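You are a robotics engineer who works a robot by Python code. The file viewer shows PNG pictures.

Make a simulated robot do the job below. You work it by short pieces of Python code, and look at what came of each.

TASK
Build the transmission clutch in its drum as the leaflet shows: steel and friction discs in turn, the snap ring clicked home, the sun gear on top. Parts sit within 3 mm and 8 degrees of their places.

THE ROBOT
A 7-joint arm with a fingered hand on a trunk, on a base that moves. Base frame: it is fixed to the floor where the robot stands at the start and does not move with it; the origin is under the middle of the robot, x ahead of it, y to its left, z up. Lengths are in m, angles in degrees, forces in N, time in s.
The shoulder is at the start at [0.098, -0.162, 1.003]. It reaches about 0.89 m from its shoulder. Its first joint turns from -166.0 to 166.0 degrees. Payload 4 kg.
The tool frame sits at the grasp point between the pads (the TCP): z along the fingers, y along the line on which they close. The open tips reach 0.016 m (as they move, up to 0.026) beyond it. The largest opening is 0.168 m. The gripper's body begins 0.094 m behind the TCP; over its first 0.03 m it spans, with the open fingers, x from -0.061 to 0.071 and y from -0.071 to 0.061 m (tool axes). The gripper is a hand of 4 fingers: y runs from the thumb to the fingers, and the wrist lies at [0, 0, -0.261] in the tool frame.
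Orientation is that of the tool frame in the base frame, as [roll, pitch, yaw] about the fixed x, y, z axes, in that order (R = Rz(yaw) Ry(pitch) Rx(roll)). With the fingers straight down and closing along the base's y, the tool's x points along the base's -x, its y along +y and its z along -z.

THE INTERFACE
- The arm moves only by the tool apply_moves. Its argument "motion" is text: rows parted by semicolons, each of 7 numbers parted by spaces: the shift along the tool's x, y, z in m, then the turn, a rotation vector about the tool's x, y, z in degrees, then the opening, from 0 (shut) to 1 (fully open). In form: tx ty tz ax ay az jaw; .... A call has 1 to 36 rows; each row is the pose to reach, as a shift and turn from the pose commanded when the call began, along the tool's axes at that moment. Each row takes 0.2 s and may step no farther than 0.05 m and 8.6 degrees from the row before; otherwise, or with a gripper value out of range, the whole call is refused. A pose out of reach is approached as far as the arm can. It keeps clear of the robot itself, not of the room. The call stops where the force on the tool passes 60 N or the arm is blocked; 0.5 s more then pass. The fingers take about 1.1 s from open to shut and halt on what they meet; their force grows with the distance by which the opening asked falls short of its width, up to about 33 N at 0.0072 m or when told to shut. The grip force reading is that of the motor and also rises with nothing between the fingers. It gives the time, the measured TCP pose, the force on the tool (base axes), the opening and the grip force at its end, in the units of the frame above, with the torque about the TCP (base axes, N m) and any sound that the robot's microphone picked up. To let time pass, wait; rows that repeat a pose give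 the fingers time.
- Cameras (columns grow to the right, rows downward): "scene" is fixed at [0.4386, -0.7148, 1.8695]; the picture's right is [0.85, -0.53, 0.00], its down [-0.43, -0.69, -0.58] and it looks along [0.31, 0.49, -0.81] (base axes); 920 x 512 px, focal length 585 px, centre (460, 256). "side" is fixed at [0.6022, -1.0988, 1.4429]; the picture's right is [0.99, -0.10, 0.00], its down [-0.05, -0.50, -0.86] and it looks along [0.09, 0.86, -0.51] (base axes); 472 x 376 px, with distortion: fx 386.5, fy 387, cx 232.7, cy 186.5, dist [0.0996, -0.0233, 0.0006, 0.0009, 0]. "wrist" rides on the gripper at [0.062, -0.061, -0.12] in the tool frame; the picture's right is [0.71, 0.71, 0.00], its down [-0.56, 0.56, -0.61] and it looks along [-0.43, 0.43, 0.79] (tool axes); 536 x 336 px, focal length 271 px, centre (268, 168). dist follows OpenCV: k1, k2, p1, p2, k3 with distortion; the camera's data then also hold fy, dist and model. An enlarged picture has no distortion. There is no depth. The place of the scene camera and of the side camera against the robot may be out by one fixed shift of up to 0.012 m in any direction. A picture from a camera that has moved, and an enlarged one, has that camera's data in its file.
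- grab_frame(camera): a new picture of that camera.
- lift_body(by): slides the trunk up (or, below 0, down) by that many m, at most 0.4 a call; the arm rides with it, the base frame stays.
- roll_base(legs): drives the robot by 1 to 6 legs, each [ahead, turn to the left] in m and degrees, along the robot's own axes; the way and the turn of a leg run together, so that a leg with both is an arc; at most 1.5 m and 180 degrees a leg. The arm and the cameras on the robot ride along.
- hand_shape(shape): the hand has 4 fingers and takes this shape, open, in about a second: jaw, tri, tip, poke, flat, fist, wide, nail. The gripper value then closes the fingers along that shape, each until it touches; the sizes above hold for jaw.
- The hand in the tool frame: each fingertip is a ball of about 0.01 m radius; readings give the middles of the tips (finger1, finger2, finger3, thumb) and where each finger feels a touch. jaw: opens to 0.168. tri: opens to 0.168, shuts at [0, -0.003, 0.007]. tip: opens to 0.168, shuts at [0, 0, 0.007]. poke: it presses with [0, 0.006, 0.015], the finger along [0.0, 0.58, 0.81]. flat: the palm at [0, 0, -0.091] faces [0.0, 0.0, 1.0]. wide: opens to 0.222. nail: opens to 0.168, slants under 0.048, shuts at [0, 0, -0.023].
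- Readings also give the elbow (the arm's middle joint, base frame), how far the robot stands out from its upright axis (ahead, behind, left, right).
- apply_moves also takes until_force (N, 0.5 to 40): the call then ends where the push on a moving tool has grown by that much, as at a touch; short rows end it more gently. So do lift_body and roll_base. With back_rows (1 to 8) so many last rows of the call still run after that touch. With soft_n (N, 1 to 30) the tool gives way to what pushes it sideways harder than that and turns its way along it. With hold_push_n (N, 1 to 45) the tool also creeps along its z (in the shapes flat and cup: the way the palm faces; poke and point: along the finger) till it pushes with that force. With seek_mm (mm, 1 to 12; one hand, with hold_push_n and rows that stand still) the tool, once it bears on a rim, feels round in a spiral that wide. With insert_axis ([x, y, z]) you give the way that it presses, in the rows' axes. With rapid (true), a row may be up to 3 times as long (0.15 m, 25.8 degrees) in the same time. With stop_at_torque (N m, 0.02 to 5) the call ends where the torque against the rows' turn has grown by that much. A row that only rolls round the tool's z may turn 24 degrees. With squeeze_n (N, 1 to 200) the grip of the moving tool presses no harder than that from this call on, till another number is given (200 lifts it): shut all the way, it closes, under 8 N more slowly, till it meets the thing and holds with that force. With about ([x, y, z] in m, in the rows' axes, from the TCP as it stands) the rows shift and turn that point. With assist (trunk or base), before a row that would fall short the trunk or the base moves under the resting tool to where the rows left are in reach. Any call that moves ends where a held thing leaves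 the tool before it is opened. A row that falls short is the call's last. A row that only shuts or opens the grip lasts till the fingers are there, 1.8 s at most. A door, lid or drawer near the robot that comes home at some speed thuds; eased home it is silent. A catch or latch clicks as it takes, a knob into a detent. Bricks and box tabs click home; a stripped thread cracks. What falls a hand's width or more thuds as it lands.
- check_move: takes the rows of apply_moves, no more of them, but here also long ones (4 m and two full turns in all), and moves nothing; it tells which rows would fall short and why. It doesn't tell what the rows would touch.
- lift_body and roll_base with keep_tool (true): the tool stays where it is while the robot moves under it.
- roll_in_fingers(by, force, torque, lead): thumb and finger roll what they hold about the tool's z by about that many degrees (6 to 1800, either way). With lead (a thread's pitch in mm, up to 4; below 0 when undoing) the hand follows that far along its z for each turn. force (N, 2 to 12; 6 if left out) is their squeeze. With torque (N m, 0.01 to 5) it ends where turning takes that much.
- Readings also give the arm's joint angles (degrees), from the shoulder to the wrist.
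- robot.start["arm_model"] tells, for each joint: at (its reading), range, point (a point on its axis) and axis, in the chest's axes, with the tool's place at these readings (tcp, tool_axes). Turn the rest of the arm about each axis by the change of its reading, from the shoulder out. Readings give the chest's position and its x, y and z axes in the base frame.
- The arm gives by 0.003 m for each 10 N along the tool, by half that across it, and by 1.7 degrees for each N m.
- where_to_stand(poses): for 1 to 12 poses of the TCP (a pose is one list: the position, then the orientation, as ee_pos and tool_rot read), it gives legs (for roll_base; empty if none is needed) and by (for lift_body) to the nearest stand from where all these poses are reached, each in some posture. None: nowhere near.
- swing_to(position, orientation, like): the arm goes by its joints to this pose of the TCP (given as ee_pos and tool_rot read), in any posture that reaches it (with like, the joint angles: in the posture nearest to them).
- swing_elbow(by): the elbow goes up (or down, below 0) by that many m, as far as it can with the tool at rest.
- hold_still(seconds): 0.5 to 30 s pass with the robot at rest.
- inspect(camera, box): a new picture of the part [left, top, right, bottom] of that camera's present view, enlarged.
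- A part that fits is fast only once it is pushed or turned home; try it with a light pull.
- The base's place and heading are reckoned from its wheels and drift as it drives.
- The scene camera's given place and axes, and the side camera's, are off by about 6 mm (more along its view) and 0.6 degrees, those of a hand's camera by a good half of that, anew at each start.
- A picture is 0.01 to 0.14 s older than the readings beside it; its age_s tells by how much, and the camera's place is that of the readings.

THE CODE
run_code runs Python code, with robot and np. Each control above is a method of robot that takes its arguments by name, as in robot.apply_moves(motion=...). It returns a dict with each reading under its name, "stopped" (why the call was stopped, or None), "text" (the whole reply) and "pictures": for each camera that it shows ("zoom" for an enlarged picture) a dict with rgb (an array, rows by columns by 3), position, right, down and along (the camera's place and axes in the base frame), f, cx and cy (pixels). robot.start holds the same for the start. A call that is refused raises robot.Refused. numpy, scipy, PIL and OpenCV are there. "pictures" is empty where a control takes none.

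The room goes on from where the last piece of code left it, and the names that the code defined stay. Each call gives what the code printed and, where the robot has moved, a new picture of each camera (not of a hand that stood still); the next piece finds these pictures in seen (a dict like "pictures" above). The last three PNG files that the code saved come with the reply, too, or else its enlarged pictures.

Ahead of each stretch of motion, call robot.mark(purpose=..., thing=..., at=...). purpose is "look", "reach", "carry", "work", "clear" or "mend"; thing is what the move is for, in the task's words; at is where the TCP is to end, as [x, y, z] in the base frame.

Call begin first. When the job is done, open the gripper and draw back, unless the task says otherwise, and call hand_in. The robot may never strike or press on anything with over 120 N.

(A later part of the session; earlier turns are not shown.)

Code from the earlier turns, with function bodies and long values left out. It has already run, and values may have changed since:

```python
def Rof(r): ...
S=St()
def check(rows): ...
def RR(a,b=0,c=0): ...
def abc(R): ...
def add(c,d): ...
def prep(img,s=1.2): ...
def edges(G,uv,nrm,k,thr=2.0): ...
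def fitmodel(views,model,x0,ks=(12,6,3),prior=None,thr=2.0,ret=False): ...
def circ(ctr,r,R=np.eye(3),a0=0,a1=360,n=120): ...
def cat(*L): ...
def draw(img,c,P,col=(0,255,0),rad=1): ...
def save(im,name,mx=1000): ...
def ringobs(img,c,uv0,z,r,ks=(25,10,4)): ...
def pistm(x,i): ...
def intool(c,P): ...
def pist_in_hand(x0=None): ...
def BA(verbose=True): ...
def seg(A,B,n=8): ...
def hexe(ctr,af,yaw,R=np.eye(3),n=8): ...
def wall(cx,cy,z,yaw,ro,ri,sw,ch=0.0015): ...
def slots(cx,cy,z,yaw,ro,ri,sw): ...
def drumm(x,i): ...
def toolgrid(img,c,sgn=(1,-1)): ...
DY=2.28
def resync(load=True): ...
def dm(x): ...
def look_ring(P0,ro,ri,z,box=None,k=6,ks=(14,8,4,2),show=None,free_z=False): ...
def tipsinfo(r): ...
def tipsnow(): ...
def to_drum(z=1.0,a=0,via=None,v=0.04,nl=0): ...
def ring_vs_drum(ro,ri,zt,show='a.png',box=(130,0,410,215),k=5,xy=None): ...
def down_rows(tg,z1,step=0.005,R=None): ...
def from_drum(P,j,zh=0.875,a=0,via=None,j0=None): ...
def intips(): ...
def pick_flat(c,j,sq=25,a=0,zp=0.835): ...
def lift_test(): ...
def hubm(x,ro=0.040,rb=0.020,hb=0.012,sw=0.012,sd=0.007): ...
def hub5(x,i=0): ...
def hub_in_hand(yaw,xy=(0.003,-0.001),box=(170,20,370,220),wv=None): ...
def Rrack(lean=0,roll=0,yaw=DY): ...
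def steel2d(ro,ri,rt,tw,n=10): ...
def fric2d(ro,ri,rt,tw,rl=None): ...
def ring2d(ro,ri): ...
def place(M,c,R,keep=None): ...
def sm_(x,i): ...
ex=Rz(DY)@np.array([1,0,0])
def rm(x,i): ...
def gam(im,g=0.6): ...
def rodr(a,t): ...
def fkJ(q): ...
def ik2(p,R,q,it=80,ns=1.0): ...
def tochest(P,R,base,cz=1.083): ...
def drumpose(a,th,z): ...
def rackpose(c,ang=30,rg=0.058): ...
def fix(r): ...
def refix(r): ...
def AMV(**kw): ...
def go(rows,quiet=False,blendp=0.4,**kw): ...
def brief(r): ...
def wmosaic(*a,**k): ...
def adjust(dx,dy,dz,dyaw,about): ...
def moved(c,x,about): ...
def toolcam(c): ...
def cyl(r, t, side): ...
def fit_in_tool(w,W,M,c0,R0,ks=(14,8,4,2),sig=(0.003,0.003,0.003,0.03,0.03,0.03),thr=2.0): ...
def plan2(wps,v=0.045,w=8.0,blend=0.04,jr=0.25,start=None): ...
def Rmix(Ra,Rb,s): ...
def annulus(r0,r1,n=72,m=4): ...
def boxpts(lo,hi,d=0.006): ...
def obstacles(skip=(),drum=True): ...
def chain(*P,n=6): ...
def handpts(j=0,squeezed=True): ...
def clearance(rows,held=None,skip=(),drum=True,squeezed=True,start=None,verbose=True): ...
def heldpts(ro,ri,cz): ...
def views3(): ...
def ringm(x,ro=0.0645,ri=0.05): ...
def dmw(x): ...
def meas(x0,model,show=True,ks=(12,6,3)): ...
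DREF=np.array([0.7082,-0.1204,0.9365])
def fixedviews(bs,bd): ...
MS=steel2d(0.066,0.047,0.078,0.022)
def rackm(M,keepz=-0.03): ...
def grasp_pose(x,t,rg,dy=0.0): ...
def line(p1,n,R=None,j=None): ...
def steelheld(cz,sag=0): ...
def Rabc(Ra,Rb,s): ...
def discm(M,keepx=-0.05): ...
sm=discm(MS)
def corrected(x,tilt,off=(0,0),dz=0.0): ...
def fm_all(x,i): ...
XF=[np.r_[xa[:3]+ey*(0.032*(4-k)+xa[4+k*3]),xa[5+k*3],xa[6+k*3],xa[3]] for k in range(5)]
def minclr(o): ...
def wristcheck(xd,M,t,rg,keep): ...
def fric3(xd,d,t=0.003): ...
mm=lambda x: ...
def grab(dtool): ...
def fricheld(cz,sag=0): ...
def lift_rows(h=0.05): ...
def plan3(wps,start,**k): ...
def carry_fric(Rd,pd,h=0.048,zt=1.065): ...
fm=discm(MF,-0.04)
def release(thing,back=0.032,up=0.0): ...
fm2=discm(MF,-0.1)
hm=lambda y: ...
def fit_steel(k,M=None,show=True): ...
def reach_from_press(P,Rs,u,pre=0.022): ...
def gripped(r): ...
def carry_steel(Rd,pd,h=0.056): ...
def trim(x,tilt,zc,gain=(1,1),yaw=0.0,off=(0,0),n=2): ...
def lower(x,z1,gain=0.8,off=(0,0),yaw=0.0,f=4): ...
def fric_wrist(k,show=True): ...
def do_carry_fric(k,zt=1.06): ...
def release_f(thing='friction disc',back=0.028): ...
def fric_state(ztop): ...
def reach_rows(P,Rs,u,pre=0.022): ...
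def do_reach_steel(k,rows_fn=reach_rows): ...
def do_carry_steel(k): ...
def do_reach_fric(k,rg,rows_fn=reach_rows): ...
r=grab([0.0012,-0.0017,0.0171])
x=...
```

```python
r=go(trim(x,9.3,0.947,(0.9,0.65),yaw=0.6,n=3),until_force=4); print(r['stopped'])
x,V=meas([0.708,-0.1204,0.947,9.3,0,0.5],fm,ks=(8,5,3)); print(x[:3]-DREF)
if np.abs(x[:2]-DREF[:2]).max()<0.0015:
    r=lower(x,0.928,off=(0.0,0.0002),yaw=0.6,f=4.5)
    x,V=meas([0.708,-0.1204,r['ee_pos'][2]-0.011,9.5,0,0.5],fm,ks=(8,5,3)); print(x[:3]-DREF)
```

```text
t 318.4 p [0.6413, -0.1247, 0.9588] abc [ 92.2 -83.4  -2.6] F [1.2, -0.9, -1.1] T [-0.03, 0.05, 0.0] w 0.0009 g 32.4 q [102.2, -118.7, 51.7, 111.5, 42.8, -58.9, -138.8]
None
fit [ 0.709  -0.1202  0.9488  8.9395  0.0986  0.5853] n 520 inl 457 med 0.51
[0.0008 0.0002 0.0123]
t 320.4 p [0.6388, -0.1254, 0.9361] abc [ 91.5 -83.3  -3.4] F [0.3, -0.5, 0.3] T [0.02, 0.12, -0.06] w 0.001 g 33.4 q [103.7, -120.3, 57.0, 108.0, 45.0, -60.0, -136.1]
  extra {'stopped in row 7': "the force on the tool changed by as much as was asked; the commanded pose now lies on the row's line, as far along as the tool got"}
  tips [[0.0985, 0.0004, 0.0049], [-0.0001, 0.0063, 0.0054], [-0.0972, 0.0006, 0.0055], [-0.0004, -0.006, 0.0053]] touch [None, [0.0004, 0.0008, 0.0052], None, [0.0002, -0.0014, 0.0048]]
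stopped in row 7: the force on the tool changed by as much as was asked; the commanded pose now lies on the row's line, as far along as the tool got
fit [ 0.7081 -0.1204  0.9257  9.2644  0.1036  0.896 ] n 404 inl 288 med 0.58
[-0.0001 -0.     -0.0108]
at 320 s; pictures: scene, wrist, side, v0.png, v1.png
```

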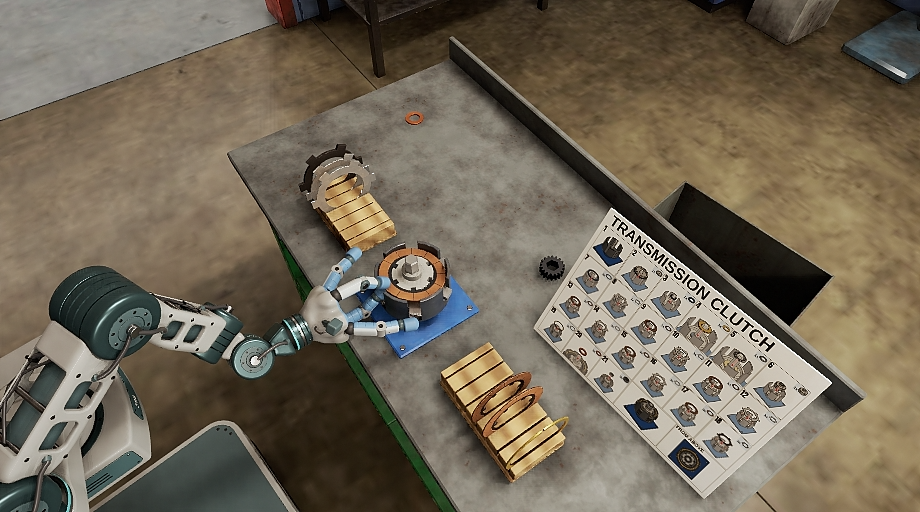

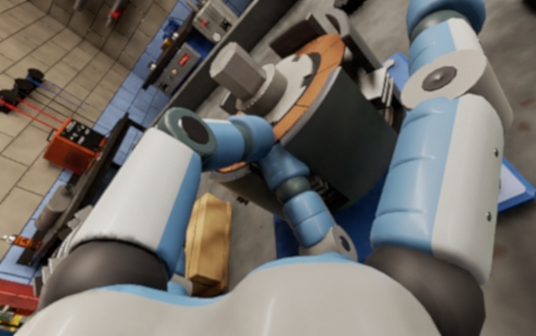

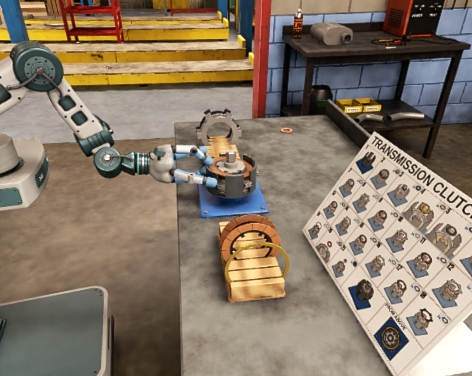

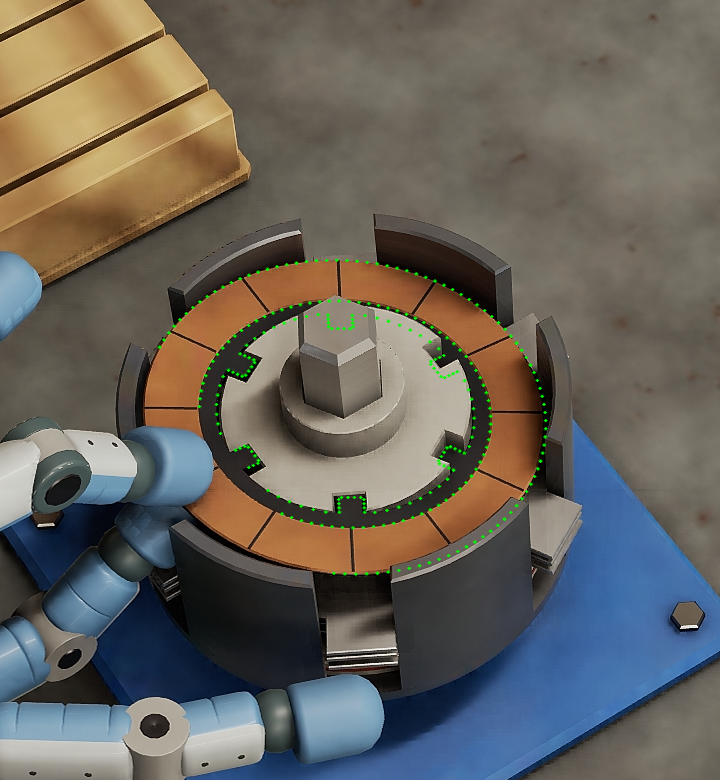

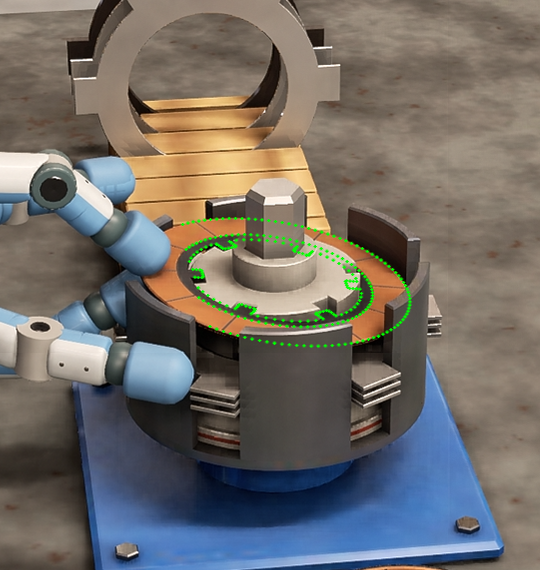

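```python
def release_f2(thing='friction disc',back=0.026,dn=0.0022):
    p=S.p.copy(); R=S.R.copy()
    robot.mark(purpose='clear',thing=thing,at=list(p-back*ex))
    rows=[(p-0.0003*ex-[0,0,dn],R,0.0)]+[(p-d*ex+[0,0,h],R,0.05) for d,h in ((0.003,-0.001),(0.007,-0.002),(0.012,-0.003),(0.018,-0.003),(back,0.001))]
    r=go(rows); tipsinfo(r); print(r['stopped']); return r
r=release_f2(); x=fric_state(0.9088)
```

```text
t 322.1 p [0.6127, -0.1246, 0.9367] abc [ 95. -83.   0.] F [0.1, 0.2, -0.2] T [-0.01, -0.01, -0.02] w 0.0089 g 0.1 q [109.7, -127.1, 56.7, 110.3, 48.5, -60.6, -132.7]
  tips [[0.1225, 0.0005, -0.0119], [-0.0002, 0.0129, 0.0057], [-0.1231, -0.0003, -0.0115], [-0.0001, -0.0139, 0.0063]] touch None
None
fit [ 0.7076 -0.1187  0.9065 -0.7871  0.7373  1.2292] n 257 inl 154 med 1.16
fit [ 0.7082 -0.1209  0.9207 10.4912 -2.1588  0.2001] n 498 inl 357 med 0.55
fit [ 0.7081 -0.1209  0.9205 10.4083 -2.0366 -0.042 ] n 481 inl 349 med 0.73
state 192 [ 0.7082 -0.1209  0.9207 10.4912 -2.1588  0.2001]
at 322 s; pictures: scene, wrist, side, v0.png, v1.png
```

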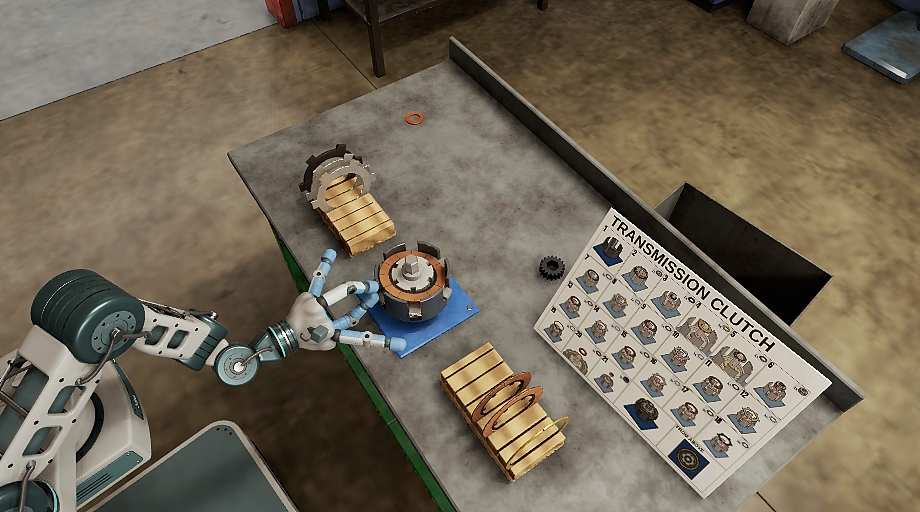

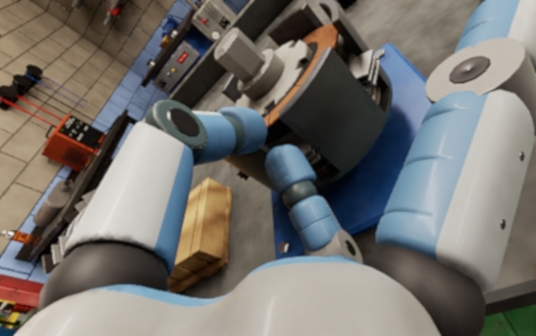

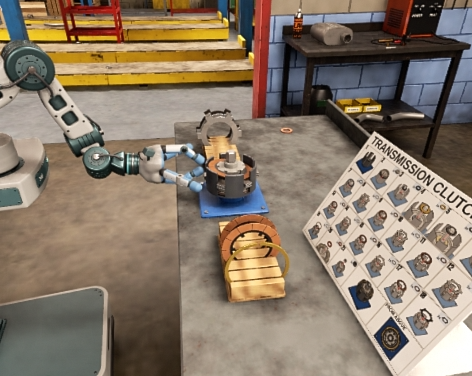

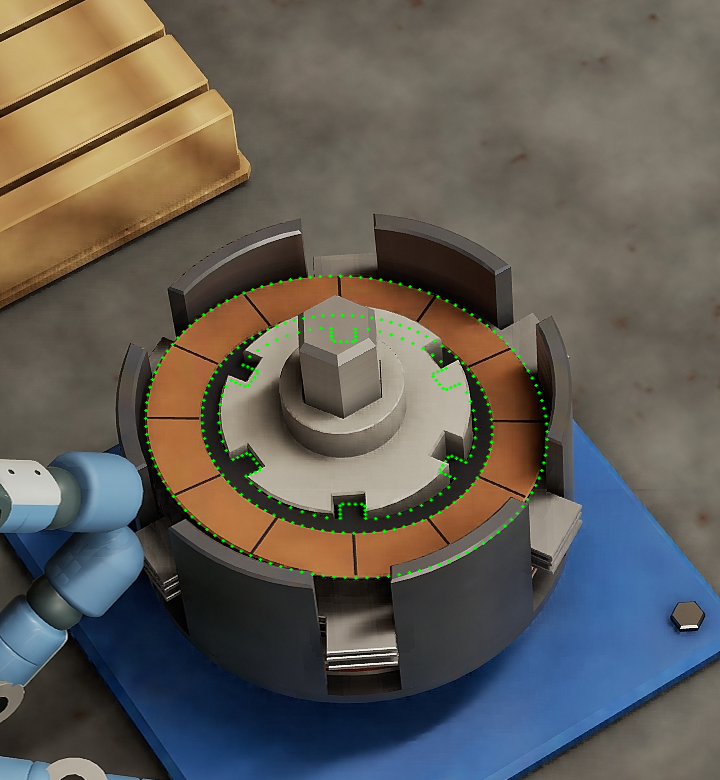

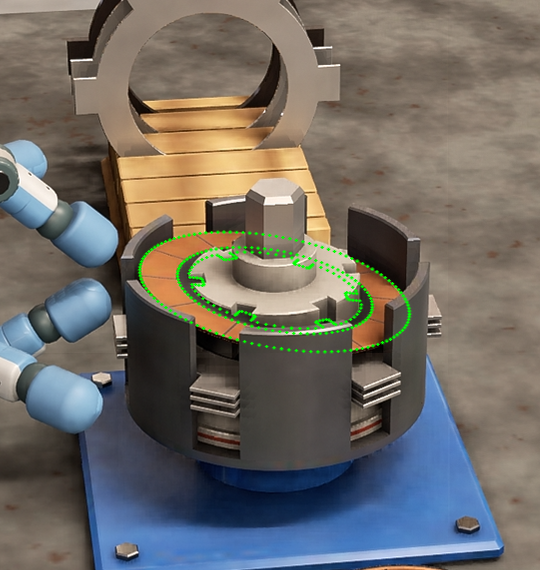

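```python
def press_fric(depth=0.016):
    Rp=RR(90+DY,-(90-48)); pp=np.array([*DREF[:2],0.963])-0.0535*ex
    robot.mark(purpose='work',thing='friction disc',at=list(pp-[0,0,depth]))
    rows=plan2([([S.p[0]+0.006,-0.124,0.966],Rmix(S.R,Rp,0.5),0.05),(pp+[-0.008,0,0.005],Rmix(S.R,Rp,0.92),0.05),(pp,Rp,0.05)],blend=0.03)
    ck=check(rows); print(ck)
    if ck.startswith('every'):
        r=go(rows)
        r=go(down_rows(S.p[:2]+(pp[:2]-np.array(r['ee_pos'][:2]))*0.4-0.001*ex[:2],S.p[2]-depth,0.004),until_force=6); tipsinfo(r); print(r['stopped'])
        V=fixedviews((355,205,475,335),(185,120,275,215)); save(V[0][0],'v0.png'); save(V[1][0],'v1.png')
press_fric()
```

```text
every row is in reach
fingertips at the last pose, as now bent (base frame): [[0.652, -0.246, 0.971], [0.649, -0.123, 0.949], [0.642, -0.001, 0.972], [0.669, -0.123, 0.968]]
t 323.9 p [0.6544, -0.1228, 0.9633] abc [ 92.3 -41.9  -0.3] F [0.2, 0.4, 0.5] T [0.01, 0.0, 0.04] w 0.0095 g 0.0 q [72.9, -82.1, 21.4, 112.9, 10.5, 4.7, -168.7]
t 325.3 p [0.6545, -0.1231, 0.9473] abc [ 92.3 -42.1  -0.1] F [0.4, 0.1, 0.5] T [-0.02, 0.05, 0.01] w 0.0095 g 0.1 q [73.0, -82.3, 23.4, 114.0, 10.6, 1.6, -168.1]
  tips [[0.1239, 0.0004, -0.0121], [-0.0002, 0.0126, 0.0061], [-0.1239, -0.0007, -0.0133], [-0.0001, -0.0139, 0.0063]] touch None
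None
at 325 s; pictures: scene, wrist, side, v0.png, v1.png
```

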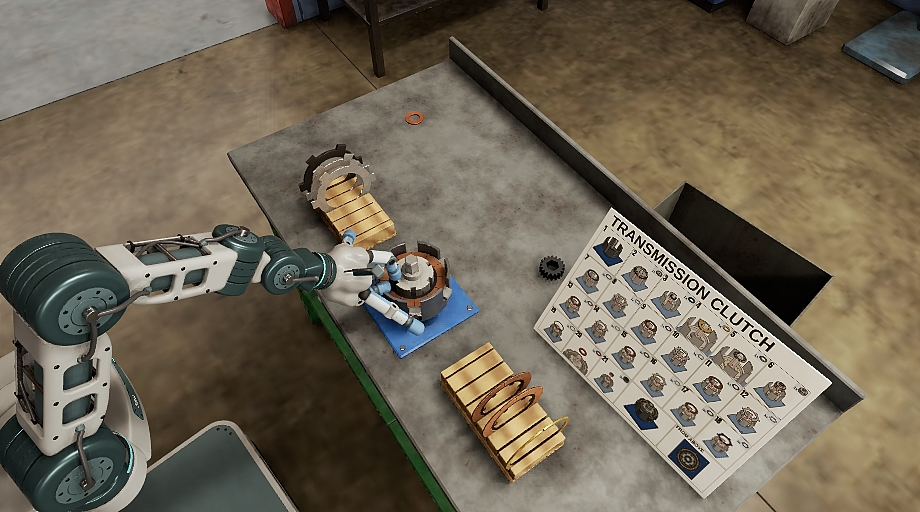

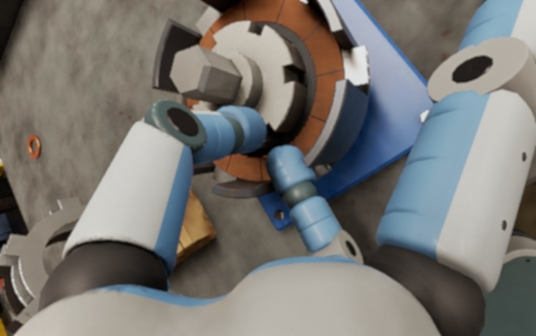

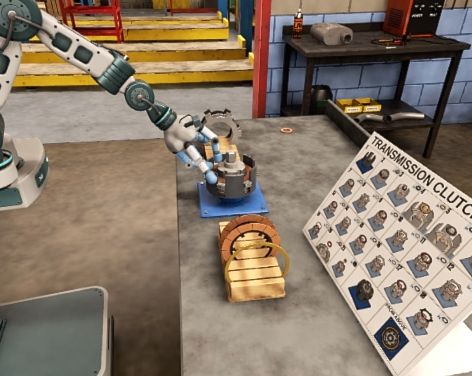

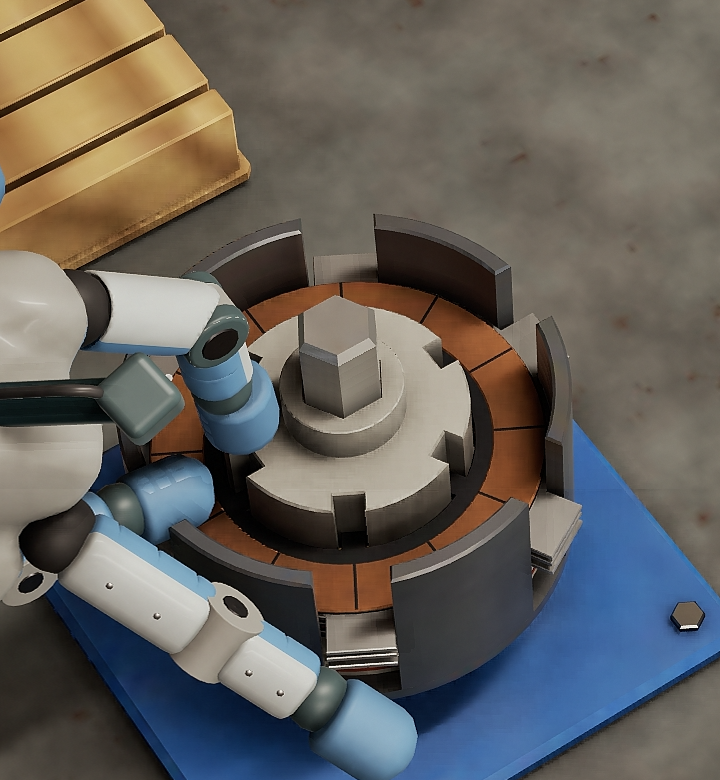

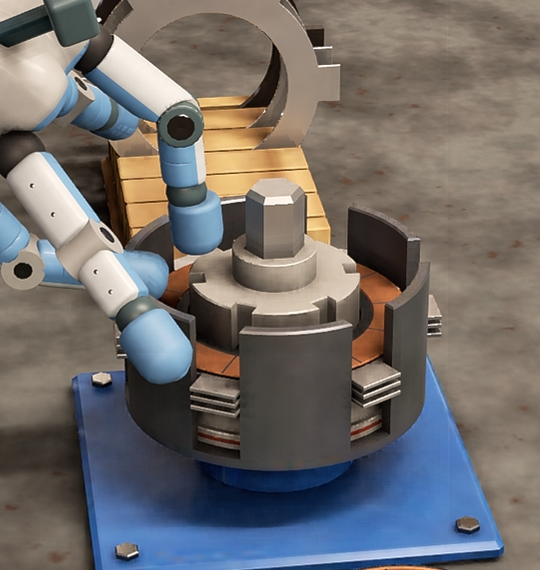

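```python
def reach_from_press(P,Rs,u,pre=0.022):
    p=S.p.copy(); R=S.R.copy(); e=P+(pre+0.025)*u
    return plan2([(p+[-0.004,0,0.036],R,0.05),(p+(e-p)*[0.5,0.3,0.85],Rmix(R,Rs,0.35),0.05),(p+(e-p)*[0.9,0.8,1]+[0,0,0.008],Rmix(R,Rs,0.85),0.05),(e,Rs,0.05),(P+pre*u,Rs,0.05)],blend=0.035)
d=do_reach_steel(3,reach_from_press)
Pk=grasp_pose(fit_steel(3,show=False),0.002,0.0755)[0] if False else None
print('cmd-blend',S.p)
x,V=meas([0.7082,-0.1204,0.9088,0,0,0.5],fm2,ks=(6,4,3)); print(x[:3]-DREF)
```

```text
fit [ 0.6963  0.1658  0.9036 -2.0725 -0.3605  0.1933] n 262 inl 227 med 0.47
[0.6589 0.1675 0.9692] [  2.4733  -2.0725 -29.6395]
[-4, 13, 27, 32, 42, 49, 58, 75, 88, 68, 49, 32, 21, 5] every row is in reach
fingertips at the last pose, as now bent (base frame): [[0.535, 0.161, 0.936], [0.651, 0.18, 0.982], [0.749, 0.174, 1.06], [0.652, 0.153, 0.983]]
t 328.6 p [0.649, 0.1668, 0.9865] abc [  2.4  -2.2 -29.5] F [0.0, 0.4, 0.7] T [0.02, 0.01, 0.0] w 0.0095 g 0.0 q [36.1, -78.9, 35.9, 77.5, 32.9, 43.0, -68.6]
  tips [[0.1239, 0.0004, -0.0121], [-0.0002, 0.0126, 0.0061], [-0.1239, -0.0007, -0.0133], [-0.0001, -0.0139, 0.0063]] touch None
fit [ 0.6994  0.1661  0.8998 -3.0218 -0.3613 -0.5444] n 60 inl 53 med 0.36
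in tool [array([-0.0001,  0.001 ,  0.0199]), array([-0.0009,  0.0029,  0.0248])]
cmd-blend [0.6484 0.1673 0.9875]
fit [ 0.7079 -0.1205  0.9084  0.1966 -0.1282  0.9049] n 367 inl 278 med 0.89
[-0.0003 -0.0001 -0.0281]
at 329 s; pictures: scene, wrist, side, v2.png, v0.png, v1.png
```

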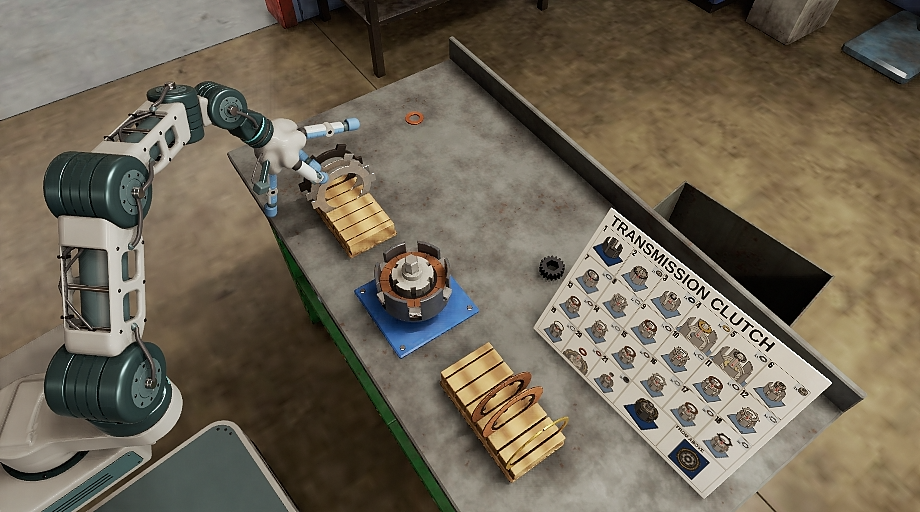

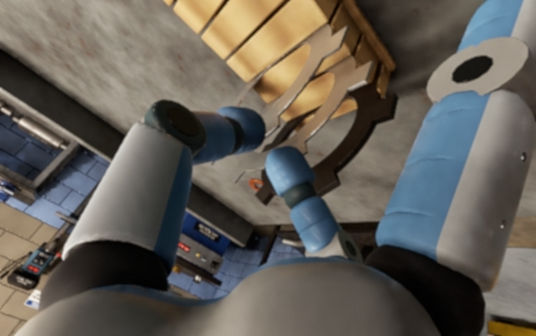

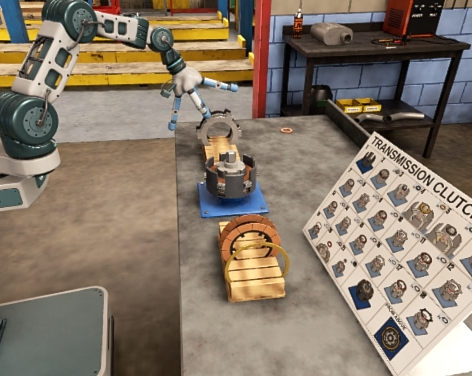

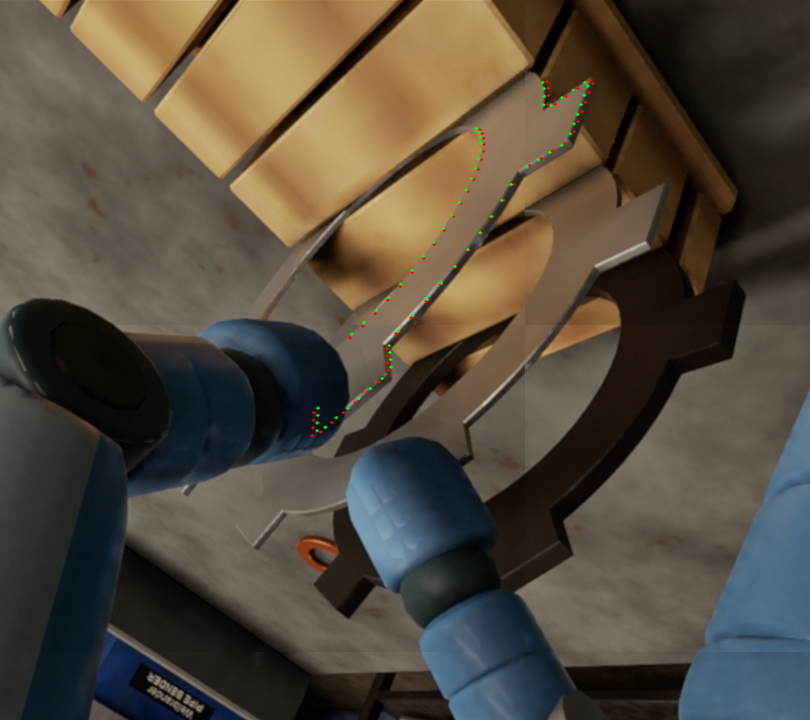

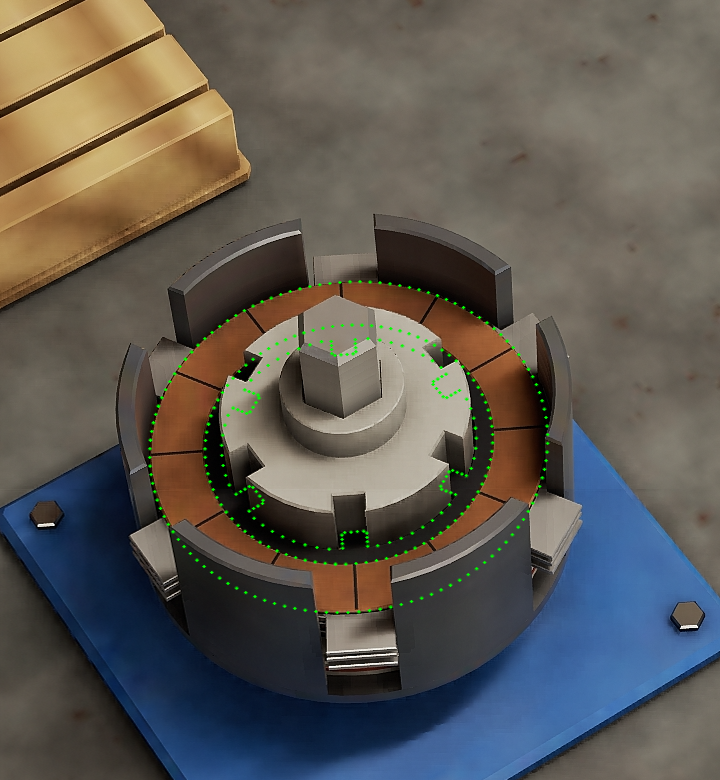

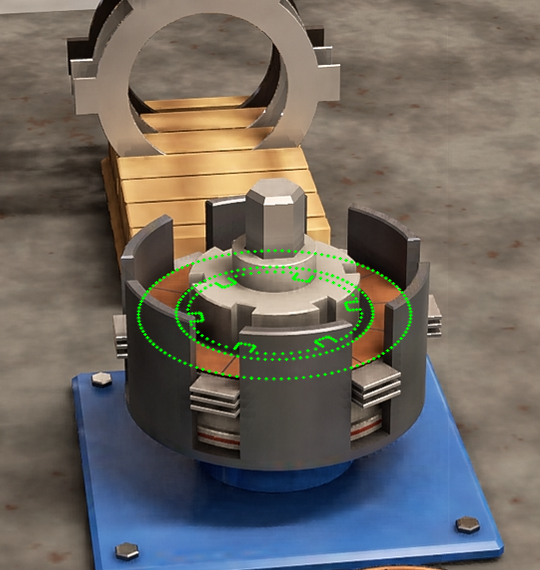

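```python
r=grab([-0.0006,0.0005,0.0225])
if gripped(r):
    x=do_carry_steel(3)
    if x is not None and np.abs(x[:2]-DREF[:2]).max()<0.005 and 9<x[3]<16:
        x[1]+=0.0008
        r=go(trim(x,11.3,0.954,(0.9,0.9)))
        x,V=meas([0.708,-0.1204,0.954,11.5,0,0],sm,ks=(8,5,3)); print(x[:3]-DREF)
```

```text
t 330.1 p [0.6601, 0.1678, 0.9706] abc [  2.5  -2.2 -29.7] F [-3.3, -1.5, 1.7] T [0.06, 0.01, 0.05] w 0.0092 g 0.2 q [35.9, -77.3, 38.4, 76.7, 31.0, 41.0, -67.9]
  tips [[0.1239, 0.0004, -0.0121], [0.0004, 0.0115, 0.0058], [-0.1239, -0.0007, -0.0133], [-0.0001, -0.0139, 0.0063]] touch [None, [0.0003, 0.0304, -0.0027], None, None]
None
t 332.2 p [0.6602, 0.1682, 0.9678] abc [  2.6  -2.2 -29.5] F [0.9, -1.3, 0.1] T [-0.02, -0.01, 0.03] w 0.0021 g 33.3 q [35.8, -77.1, 38.6, 76.6, 31.1, 41.0, -68.0]
  extra {'mean force': [0.19, -0.69, 0.43]}
  tips [[0.0968, 0.0003, 0.0047], [0.0006, 0.006, 0.0053], [-0.1048, 0.0003, 0.0015], [0.0002, -0.0078, 0.0051]] touch [None, [0.0001, 0.0013, 0.0047], None, [-0.0001, -0.0022, 0.0057]]
[-2, 0, 0, 1, 10, 13, 15, 19, 26, 38, 56, 71, 63, 60, 54, 47, 45, 41, 33, 23, 11] every row is in reach
fingertips at the last pose, as now bent (base frame): [[0.646, -0.219, 0.975], [0.638, -0.122, 0.97], [0.627, -0.017, 0.976], [0.639, -0.122, 0.983]]
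t 337.7 p [0.6355, -0.122, 0.9746] abc [ 94.1 -88.3  -0. ] F [0.9, -0.1, -1.3] T [0.02, 0.1, 0.04] w 0.0019 g 33.1 q [95.2, -118.6, 57.1, 114.1, 71.2, -59.7, -110.6]
  tips [[0.0968, 0.0003, 0.0047], [0.0006, 0.006, 0.0053], [-0.0965, 0.0003, 0.0048], [0.0002, -0.0078, 0.0051]] touch [None, [-0.0002, -0.0002, 0.0056], None, [-0.0005, -0.0017, 0.0038]]
fit [ 0.7087 -0.1179  0.9612 12.8815  0.3553  0.8324] n 363 inl 340 med 0.49
[0.0005 0.0025 0.0247]
t 338.6 p [0.6323, -0.1236, 0.9658] abc [-176.4  -89.3   90. ] F [0.2, -0.3, -1.5] T [0.04, 0.12, 0.03] w 0.0019 g 32.2 q [100.4, -122.9, 62.2, 108.1, 72.5, -60.4, -110.8]
fit [ 0.7058 -0.1221  0.9559 11.0564 -0.3541 -0.1962] n 359 inl 330 med 0.44
[-0.0024 -0.0017  0.0194]
at 339 s; pictures: scene, wrist, side, v0.png, v1.png
```

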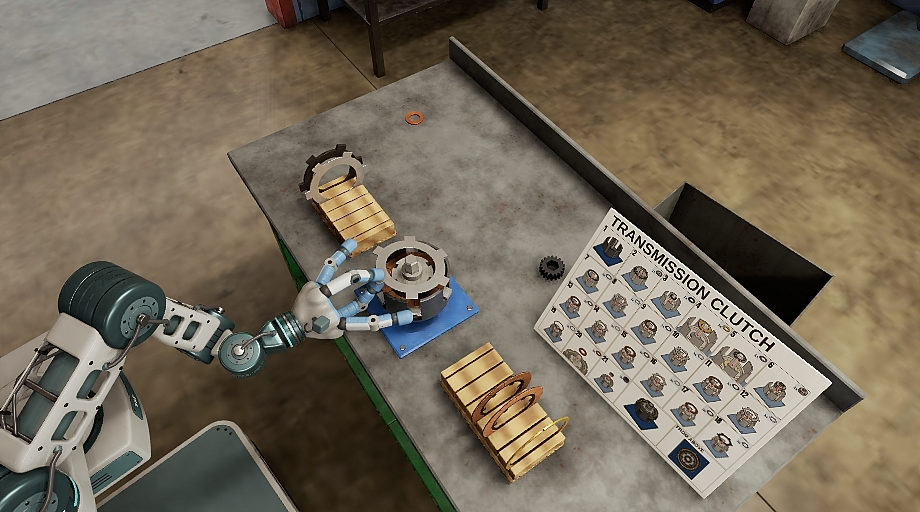

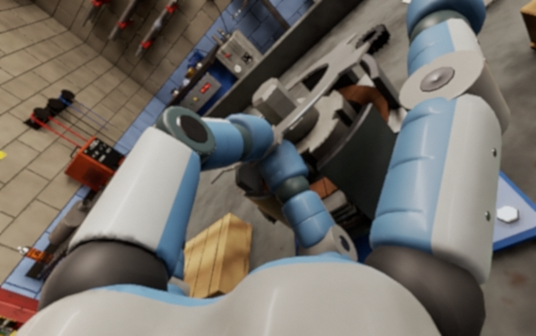

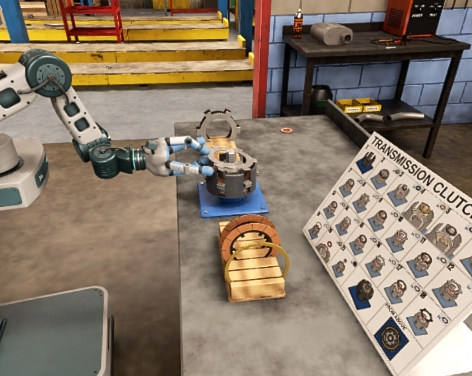

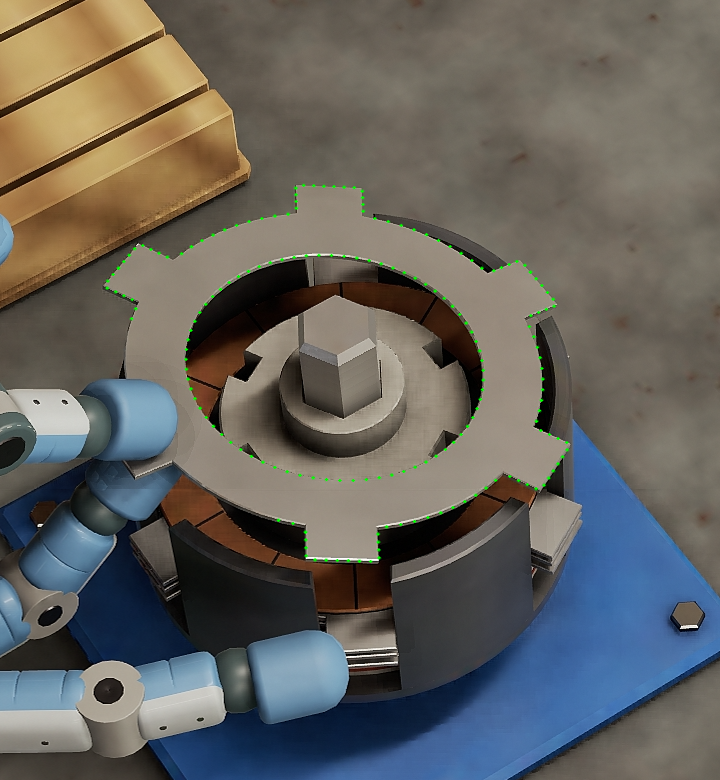

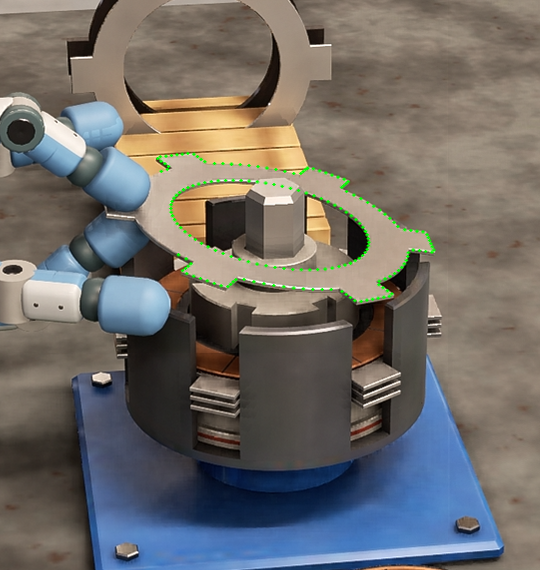

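```python
def steel_finish(x,ztop):
    if np.abs(x[:2]-DREF[:2]).max()>0.0015:
        p1,R1,pn=corrected(x,x[3],(x[:2]-DREF[:2])*0.35,0.9535-x[2])
        r=go(line(p1,1,R1))
        x,V=meas([0.708,-0.1204,0.9535,x[3],0,0],sm,ks=(8,5,3)); print(x[:3]-DREF)
        if np.abs(x[:2]-DREF[:2]).max()>0.0016: return x
    r=lower(x,ztop+0.026,gain=0.75,off=(-0.0002,0.0))
    x,V=meas([0.708,-0.1204,r['ee_pos'][2]-0.012,11,0,0],sm,ks=(10,5,3)); print(x[:3]-DREF)
    if r['ee_pos'][2]<ztop+0.031 and abs(x[3]-11)<2.0 and abs(x[4])<1.5 and np.abs(x[:2]-DREF[:2]).max()<0.0012:
        r=release('steel disc',0.028,0.003)
        x,V=meas([0.708,-0.1204,ztop+0.0022,0,0,0],discm(MS,-0.1),ks=(8,4,3)); print('seated?',x[:3]-DREF)
    return x
x=steel_finish(x,0.9086)
```

```text
t 339.1 p [0.6346, -0.124, 0.9643] abc [-162.4  -89.6  104. ] F [-0.9, 0.5, -1.4] T [0.0, 0.1, 0.0] w 0.0019 g 33.0 q [100.2, -122.6, 62.6, 107.5, 72.3, -60.4, -110.6]
fit [ 0.708  -0.1205  0.9524 11.224   0.0727  0.2067] n 357 inl 335 med 0.47
[-0.0002 -0.0001  0.0159]
t 340.7 p [0.6339, -0.1223, 0.9348] abc [-162.4  -89.6  104. ] F [-0.1, -0.1, -0.1] T [0.0, 0.08, 0.0] w 0.0019 g 32.7 q [101.7, -123.7, 69.4, 101.9, 74.1, -61.2, -108.5]
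  tips [[0.0968, 0.0003, 0.0047], [0.0006, 0.006, 0.0053], [-0.0965, 0.0003, 0.0048], [0.0002, -0.0078, 0.0051]] touch [None, [0.0004, 0.0005, 0.0056], None, [0.0001, -0.0016, 0.0042]]
None
fit [ 0.7081 -0.1208  0.9235 11.2081 -0.0255  0.2209] n 314 inl 274 med 0.48
[-0.0001 -0.0004 -0.013 ]
t 342.2 p [0.6063, -0.1251, 0.9423] abc [-162.4  -89.6  104. ] F [-0.1, 0.4, 0.5] T [0.02, -0.03, -0.01] w 0.0096 g 0.1 q [111.3, -132.8, 69.6, 102.1, 74.5, -61.8, -108.0]
  tips [[0.1136, 0.0003, -0.0039], [-0.0006, 0.0122, 0.0058], [-0.1128, 0.0003, -0.0035], [-0.0001, -0.0129, 0.0058]] touch None
None
fit [ 0.708  -0.1214  0.9109  0.2303  0.2025  0.2945] n 304 inl 267 med 0.5
seated? [-0.0002 -0.001  -0.0256]
at 342 s; pictures: scene, wrist, side, v0.png, v1.png
```

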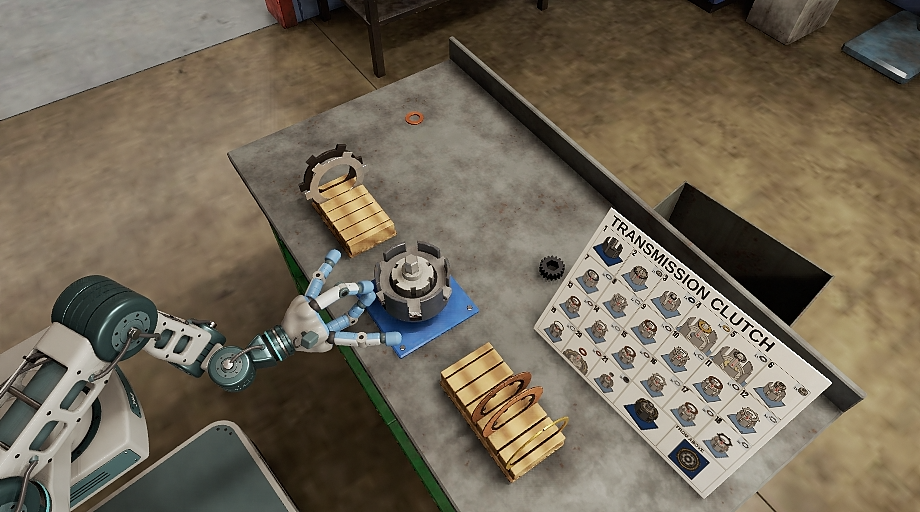

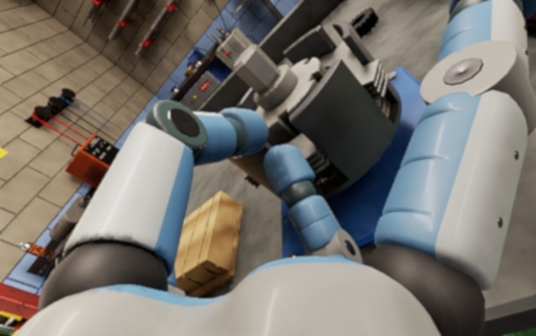

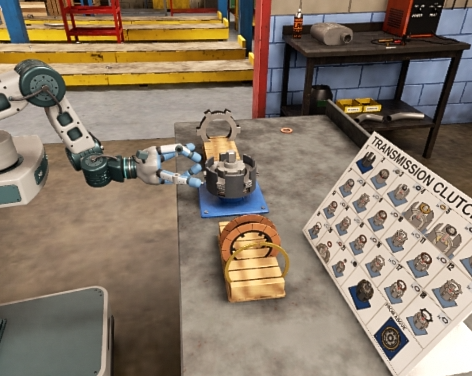

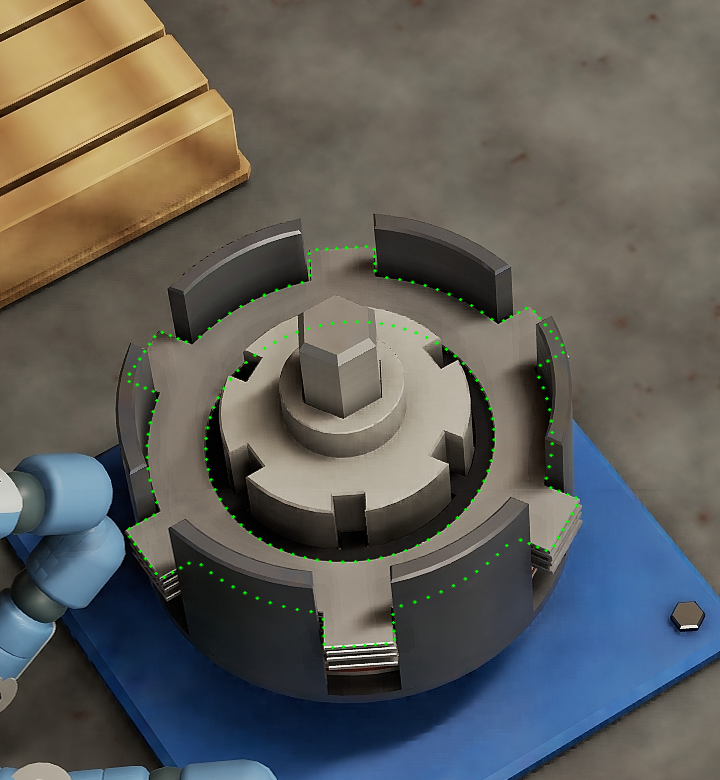

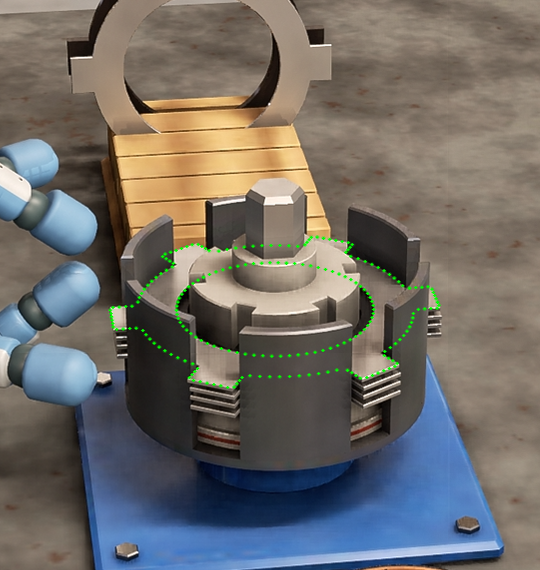

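```python
d=do_reach_fric(3,0.0665)
```

```text
[ 0.6878 -0.4109  0.9517] [  2.4347  -0.3656 -28.9195]
[12, 14, 18, 25, 32, 42, 54, 69, 85, 95, 89, 71, 52, 36, 21, 9] every row is in reach
fingertips at the last pose, as now bent (base frame): [[0.576, -0.415, 0.917], [0.68, -0.399, 0.963], [0.775, -0.406, 1.026], [0.681, -0.424, 0.963]]
t 346.7 p [0.6777, -0.4109, 0.9678] abc [  2.6  -0.3 -28.9] F [-0.6, 0.3, -0.7] T [0.0, 0.01, 0.02] w 0.0086 g 0.1 q [81.9, -48.6, 41.1, 73.5, -15.7, 37.9, -104.0]
  tips [[0.1239, 0.0, -0.0133], [0.0, 0.0134, 0.0057], [-0.1245, -0.0001, -0.0123], [0.0, -0.0143, 0.0066]] touch None
fit [-0.0012 -0.0022  0.0004] n 138 inl 79 med 1.06
reading [-0.0011 -0.0004  0.0189] cmd [-0.0004 -0.0002  0.0196] wrist [-0.0022 -0.0025  0.0194]
at 347 s; pictures: scene, wrist, side, v2.png
```

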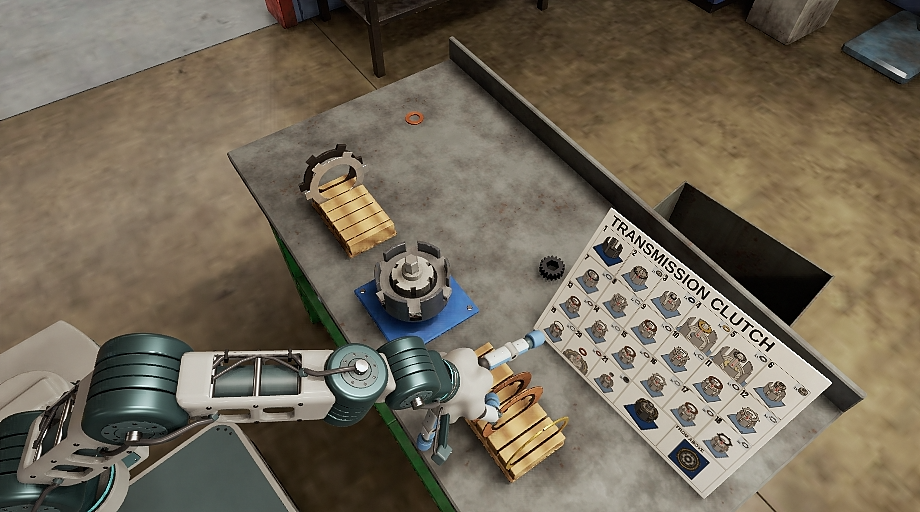

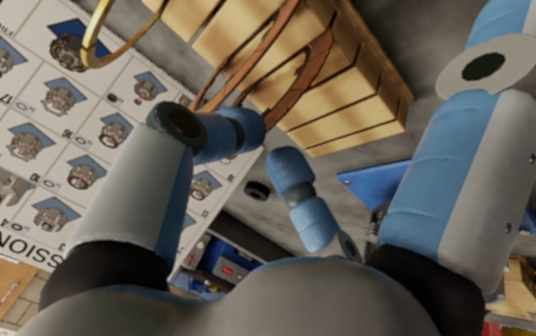

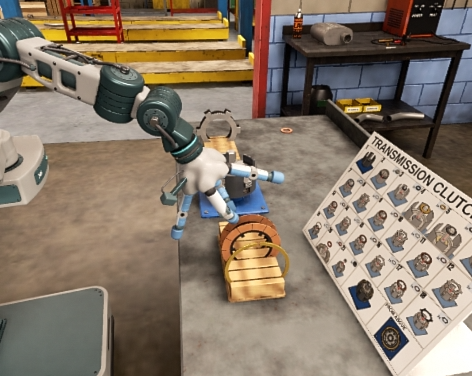

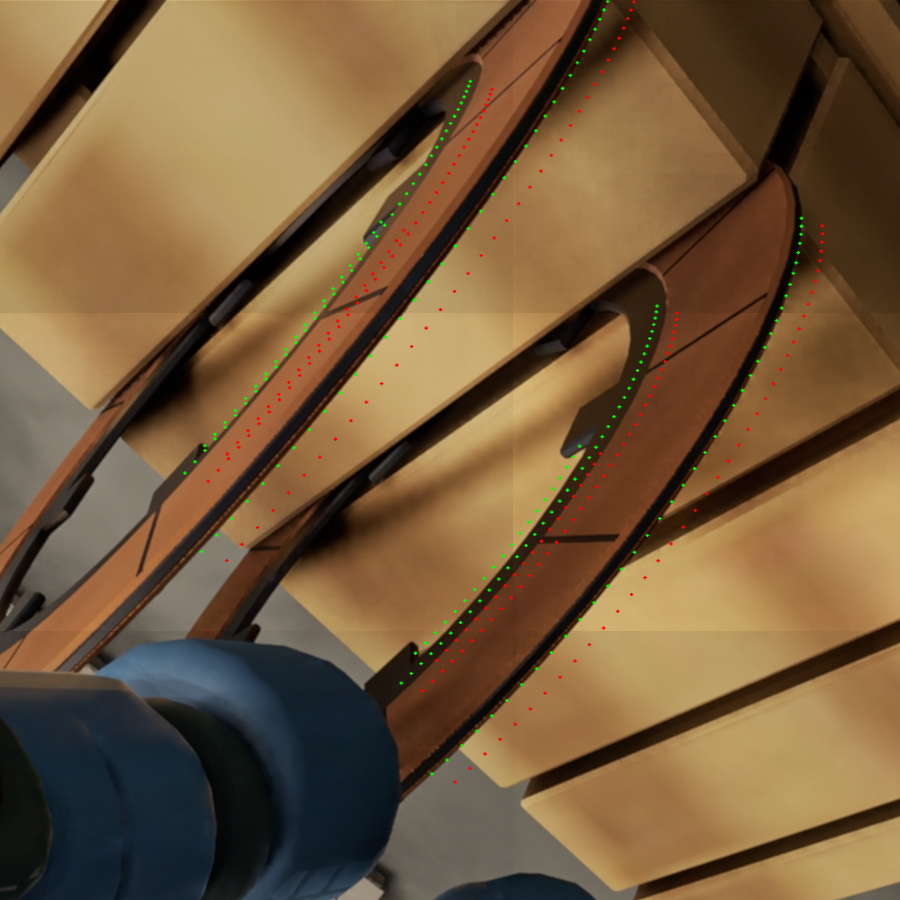

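```python
def hub_now():
    V=fixedviews((355,205,475,335),(185,120,275,215))
    xh=fitmodel([(prep(V[0][0]),V[0][1])],lambda y,i:hm(y),[0.7082,-0.1204,0.9427,2.8],ks=(6,4,3),prior=lambda y:[(y[2]-0.9427)/0.0001]); return xh
xh=hub_now(); print(xh[:2]-DREF[:2],xh[3]-DY)
r=grab([-0.0004,-0.0008,0.020])
if gripped(r):
    x=do_carry_fric(3)
    if x is not None and np.abs(x[:2]-DREF[:2]).max()<0.005:
        r=go(trim(x,9.8,0.948,(0.85,0.65),yaw=xh[3]-DY,off=xh[:2]-DREF[:2],n=3),until_force=4); print(r['stopped'])
        x,V=meas([0.708,-0.1204,0.948,9.8,0,0.3],fm,ks=(8,5,3)); print(x[:3]-DREF)
```

```text
fit [ 0.708  -0.1204  0.9427  2.3319] n 180 inl 152 med 0.49
[-0.0002  0.    ] 0.051872358228020055
t 348.2 p [0.6887, -0.4119, 0.9525] abc [  2.6  -0.3 -28.9] F [-0.5, -0.1, 0.1] T [-0.02, 0.02, 0.02] w 0.0086 g 0.0 q [80.5, -47.5, 43.8, 72.3, -15.2, 36.4, -104.4]
  tips [[0.1239, 0.0, -0.0133], [0.0, 0.0134, 0.0057], [-0.1245, -0.0001, -0.0123], [0.0, -0.0143, 0.0066]] touch None
None
t 349.2 p [0.6878, -0.4096, 0.9513] abc [  2.6  -0.2 -29. ] F [0.4, 0.0, 0.2] T [0.03, 0.02, 0.03] w 0.0002 g 32.6 q [80.5, -47.5, 43.9, 72.3, -15.2, 36.4, -104.4]
  extra {'mean force': [-0.16, 0.18, 0.21]}
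  tips [[0.1195, 0.0002, -0.0073], [-0.0001, 0.0075, 0.006], [-0.1186, 0.0002, -0.0075], [-0.0003, -0.0056, 0.0047]] touch [None, [-0.0003, 0.0023, 0.0065], None, [0.0002, 0.0002, 0.005]]
[-1, 0, 1, 5, 20, 23, 19, 20, 26, 42, 62, 84, 101, 84, 64, 48, 29, 19, 8] every row is in reach
fingertips at the last pose, as now bent (base frame): [[0.646, -0.244, 0.977], [0.648, -0.124, 0.967], [0.625, -0.007, 0.977], [0.649, -0.124, 0.981]]
t 353.5 p [0.6429, -0.1254, 0.9738] abc [ 91.9 -82.1  -2.9] F [0.0, -0.5, -2.0] T [0.01, 0.06, 0.04] w 0.0004 g 33.0 q [100.5, -116.6, 48.7, 113.1, 39.4, -56.9, -142.2]
  tips [[0.0969, -0.0001, 0.0058], [-0.0001, 0.0075, 0.006], [-0.097, 0.0, 0.0045], [-0.0003, -0.0056, 0.0047]] touch [None, [0.0001, 0.0015, 0.0061], None, [0.0002, -0.0015, 0.0048]]
fit [ 0.7073 -0.1226  0.9626 10.1875 -0.1078  0.6639] n 531 inl 432 med 0.49
[-0.0009 -0.0022  0.0261] TCP r 0.06569190897231104
t 354.5 p [0.6442, -0.123, 0.96] abc [ 94.9 -82.3   0.7] F [0.0, 0.9, -1.6] T [-0.04, 0.06, 0.0] w 0.0004 g 32.7 q [102.1, -118.9, 52.9, 109.6, 42.3, -56.8, -139.7]
None
fit [ 0.7088 -0.1209  0.9492 10.046  -0.33   -0.0595] n 520 inl 447 med 0.5
[ 0.0006 -0.0005  0.0127]
at 355 s; pictures: scene, wrist, side, v0.png, v1.png
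```

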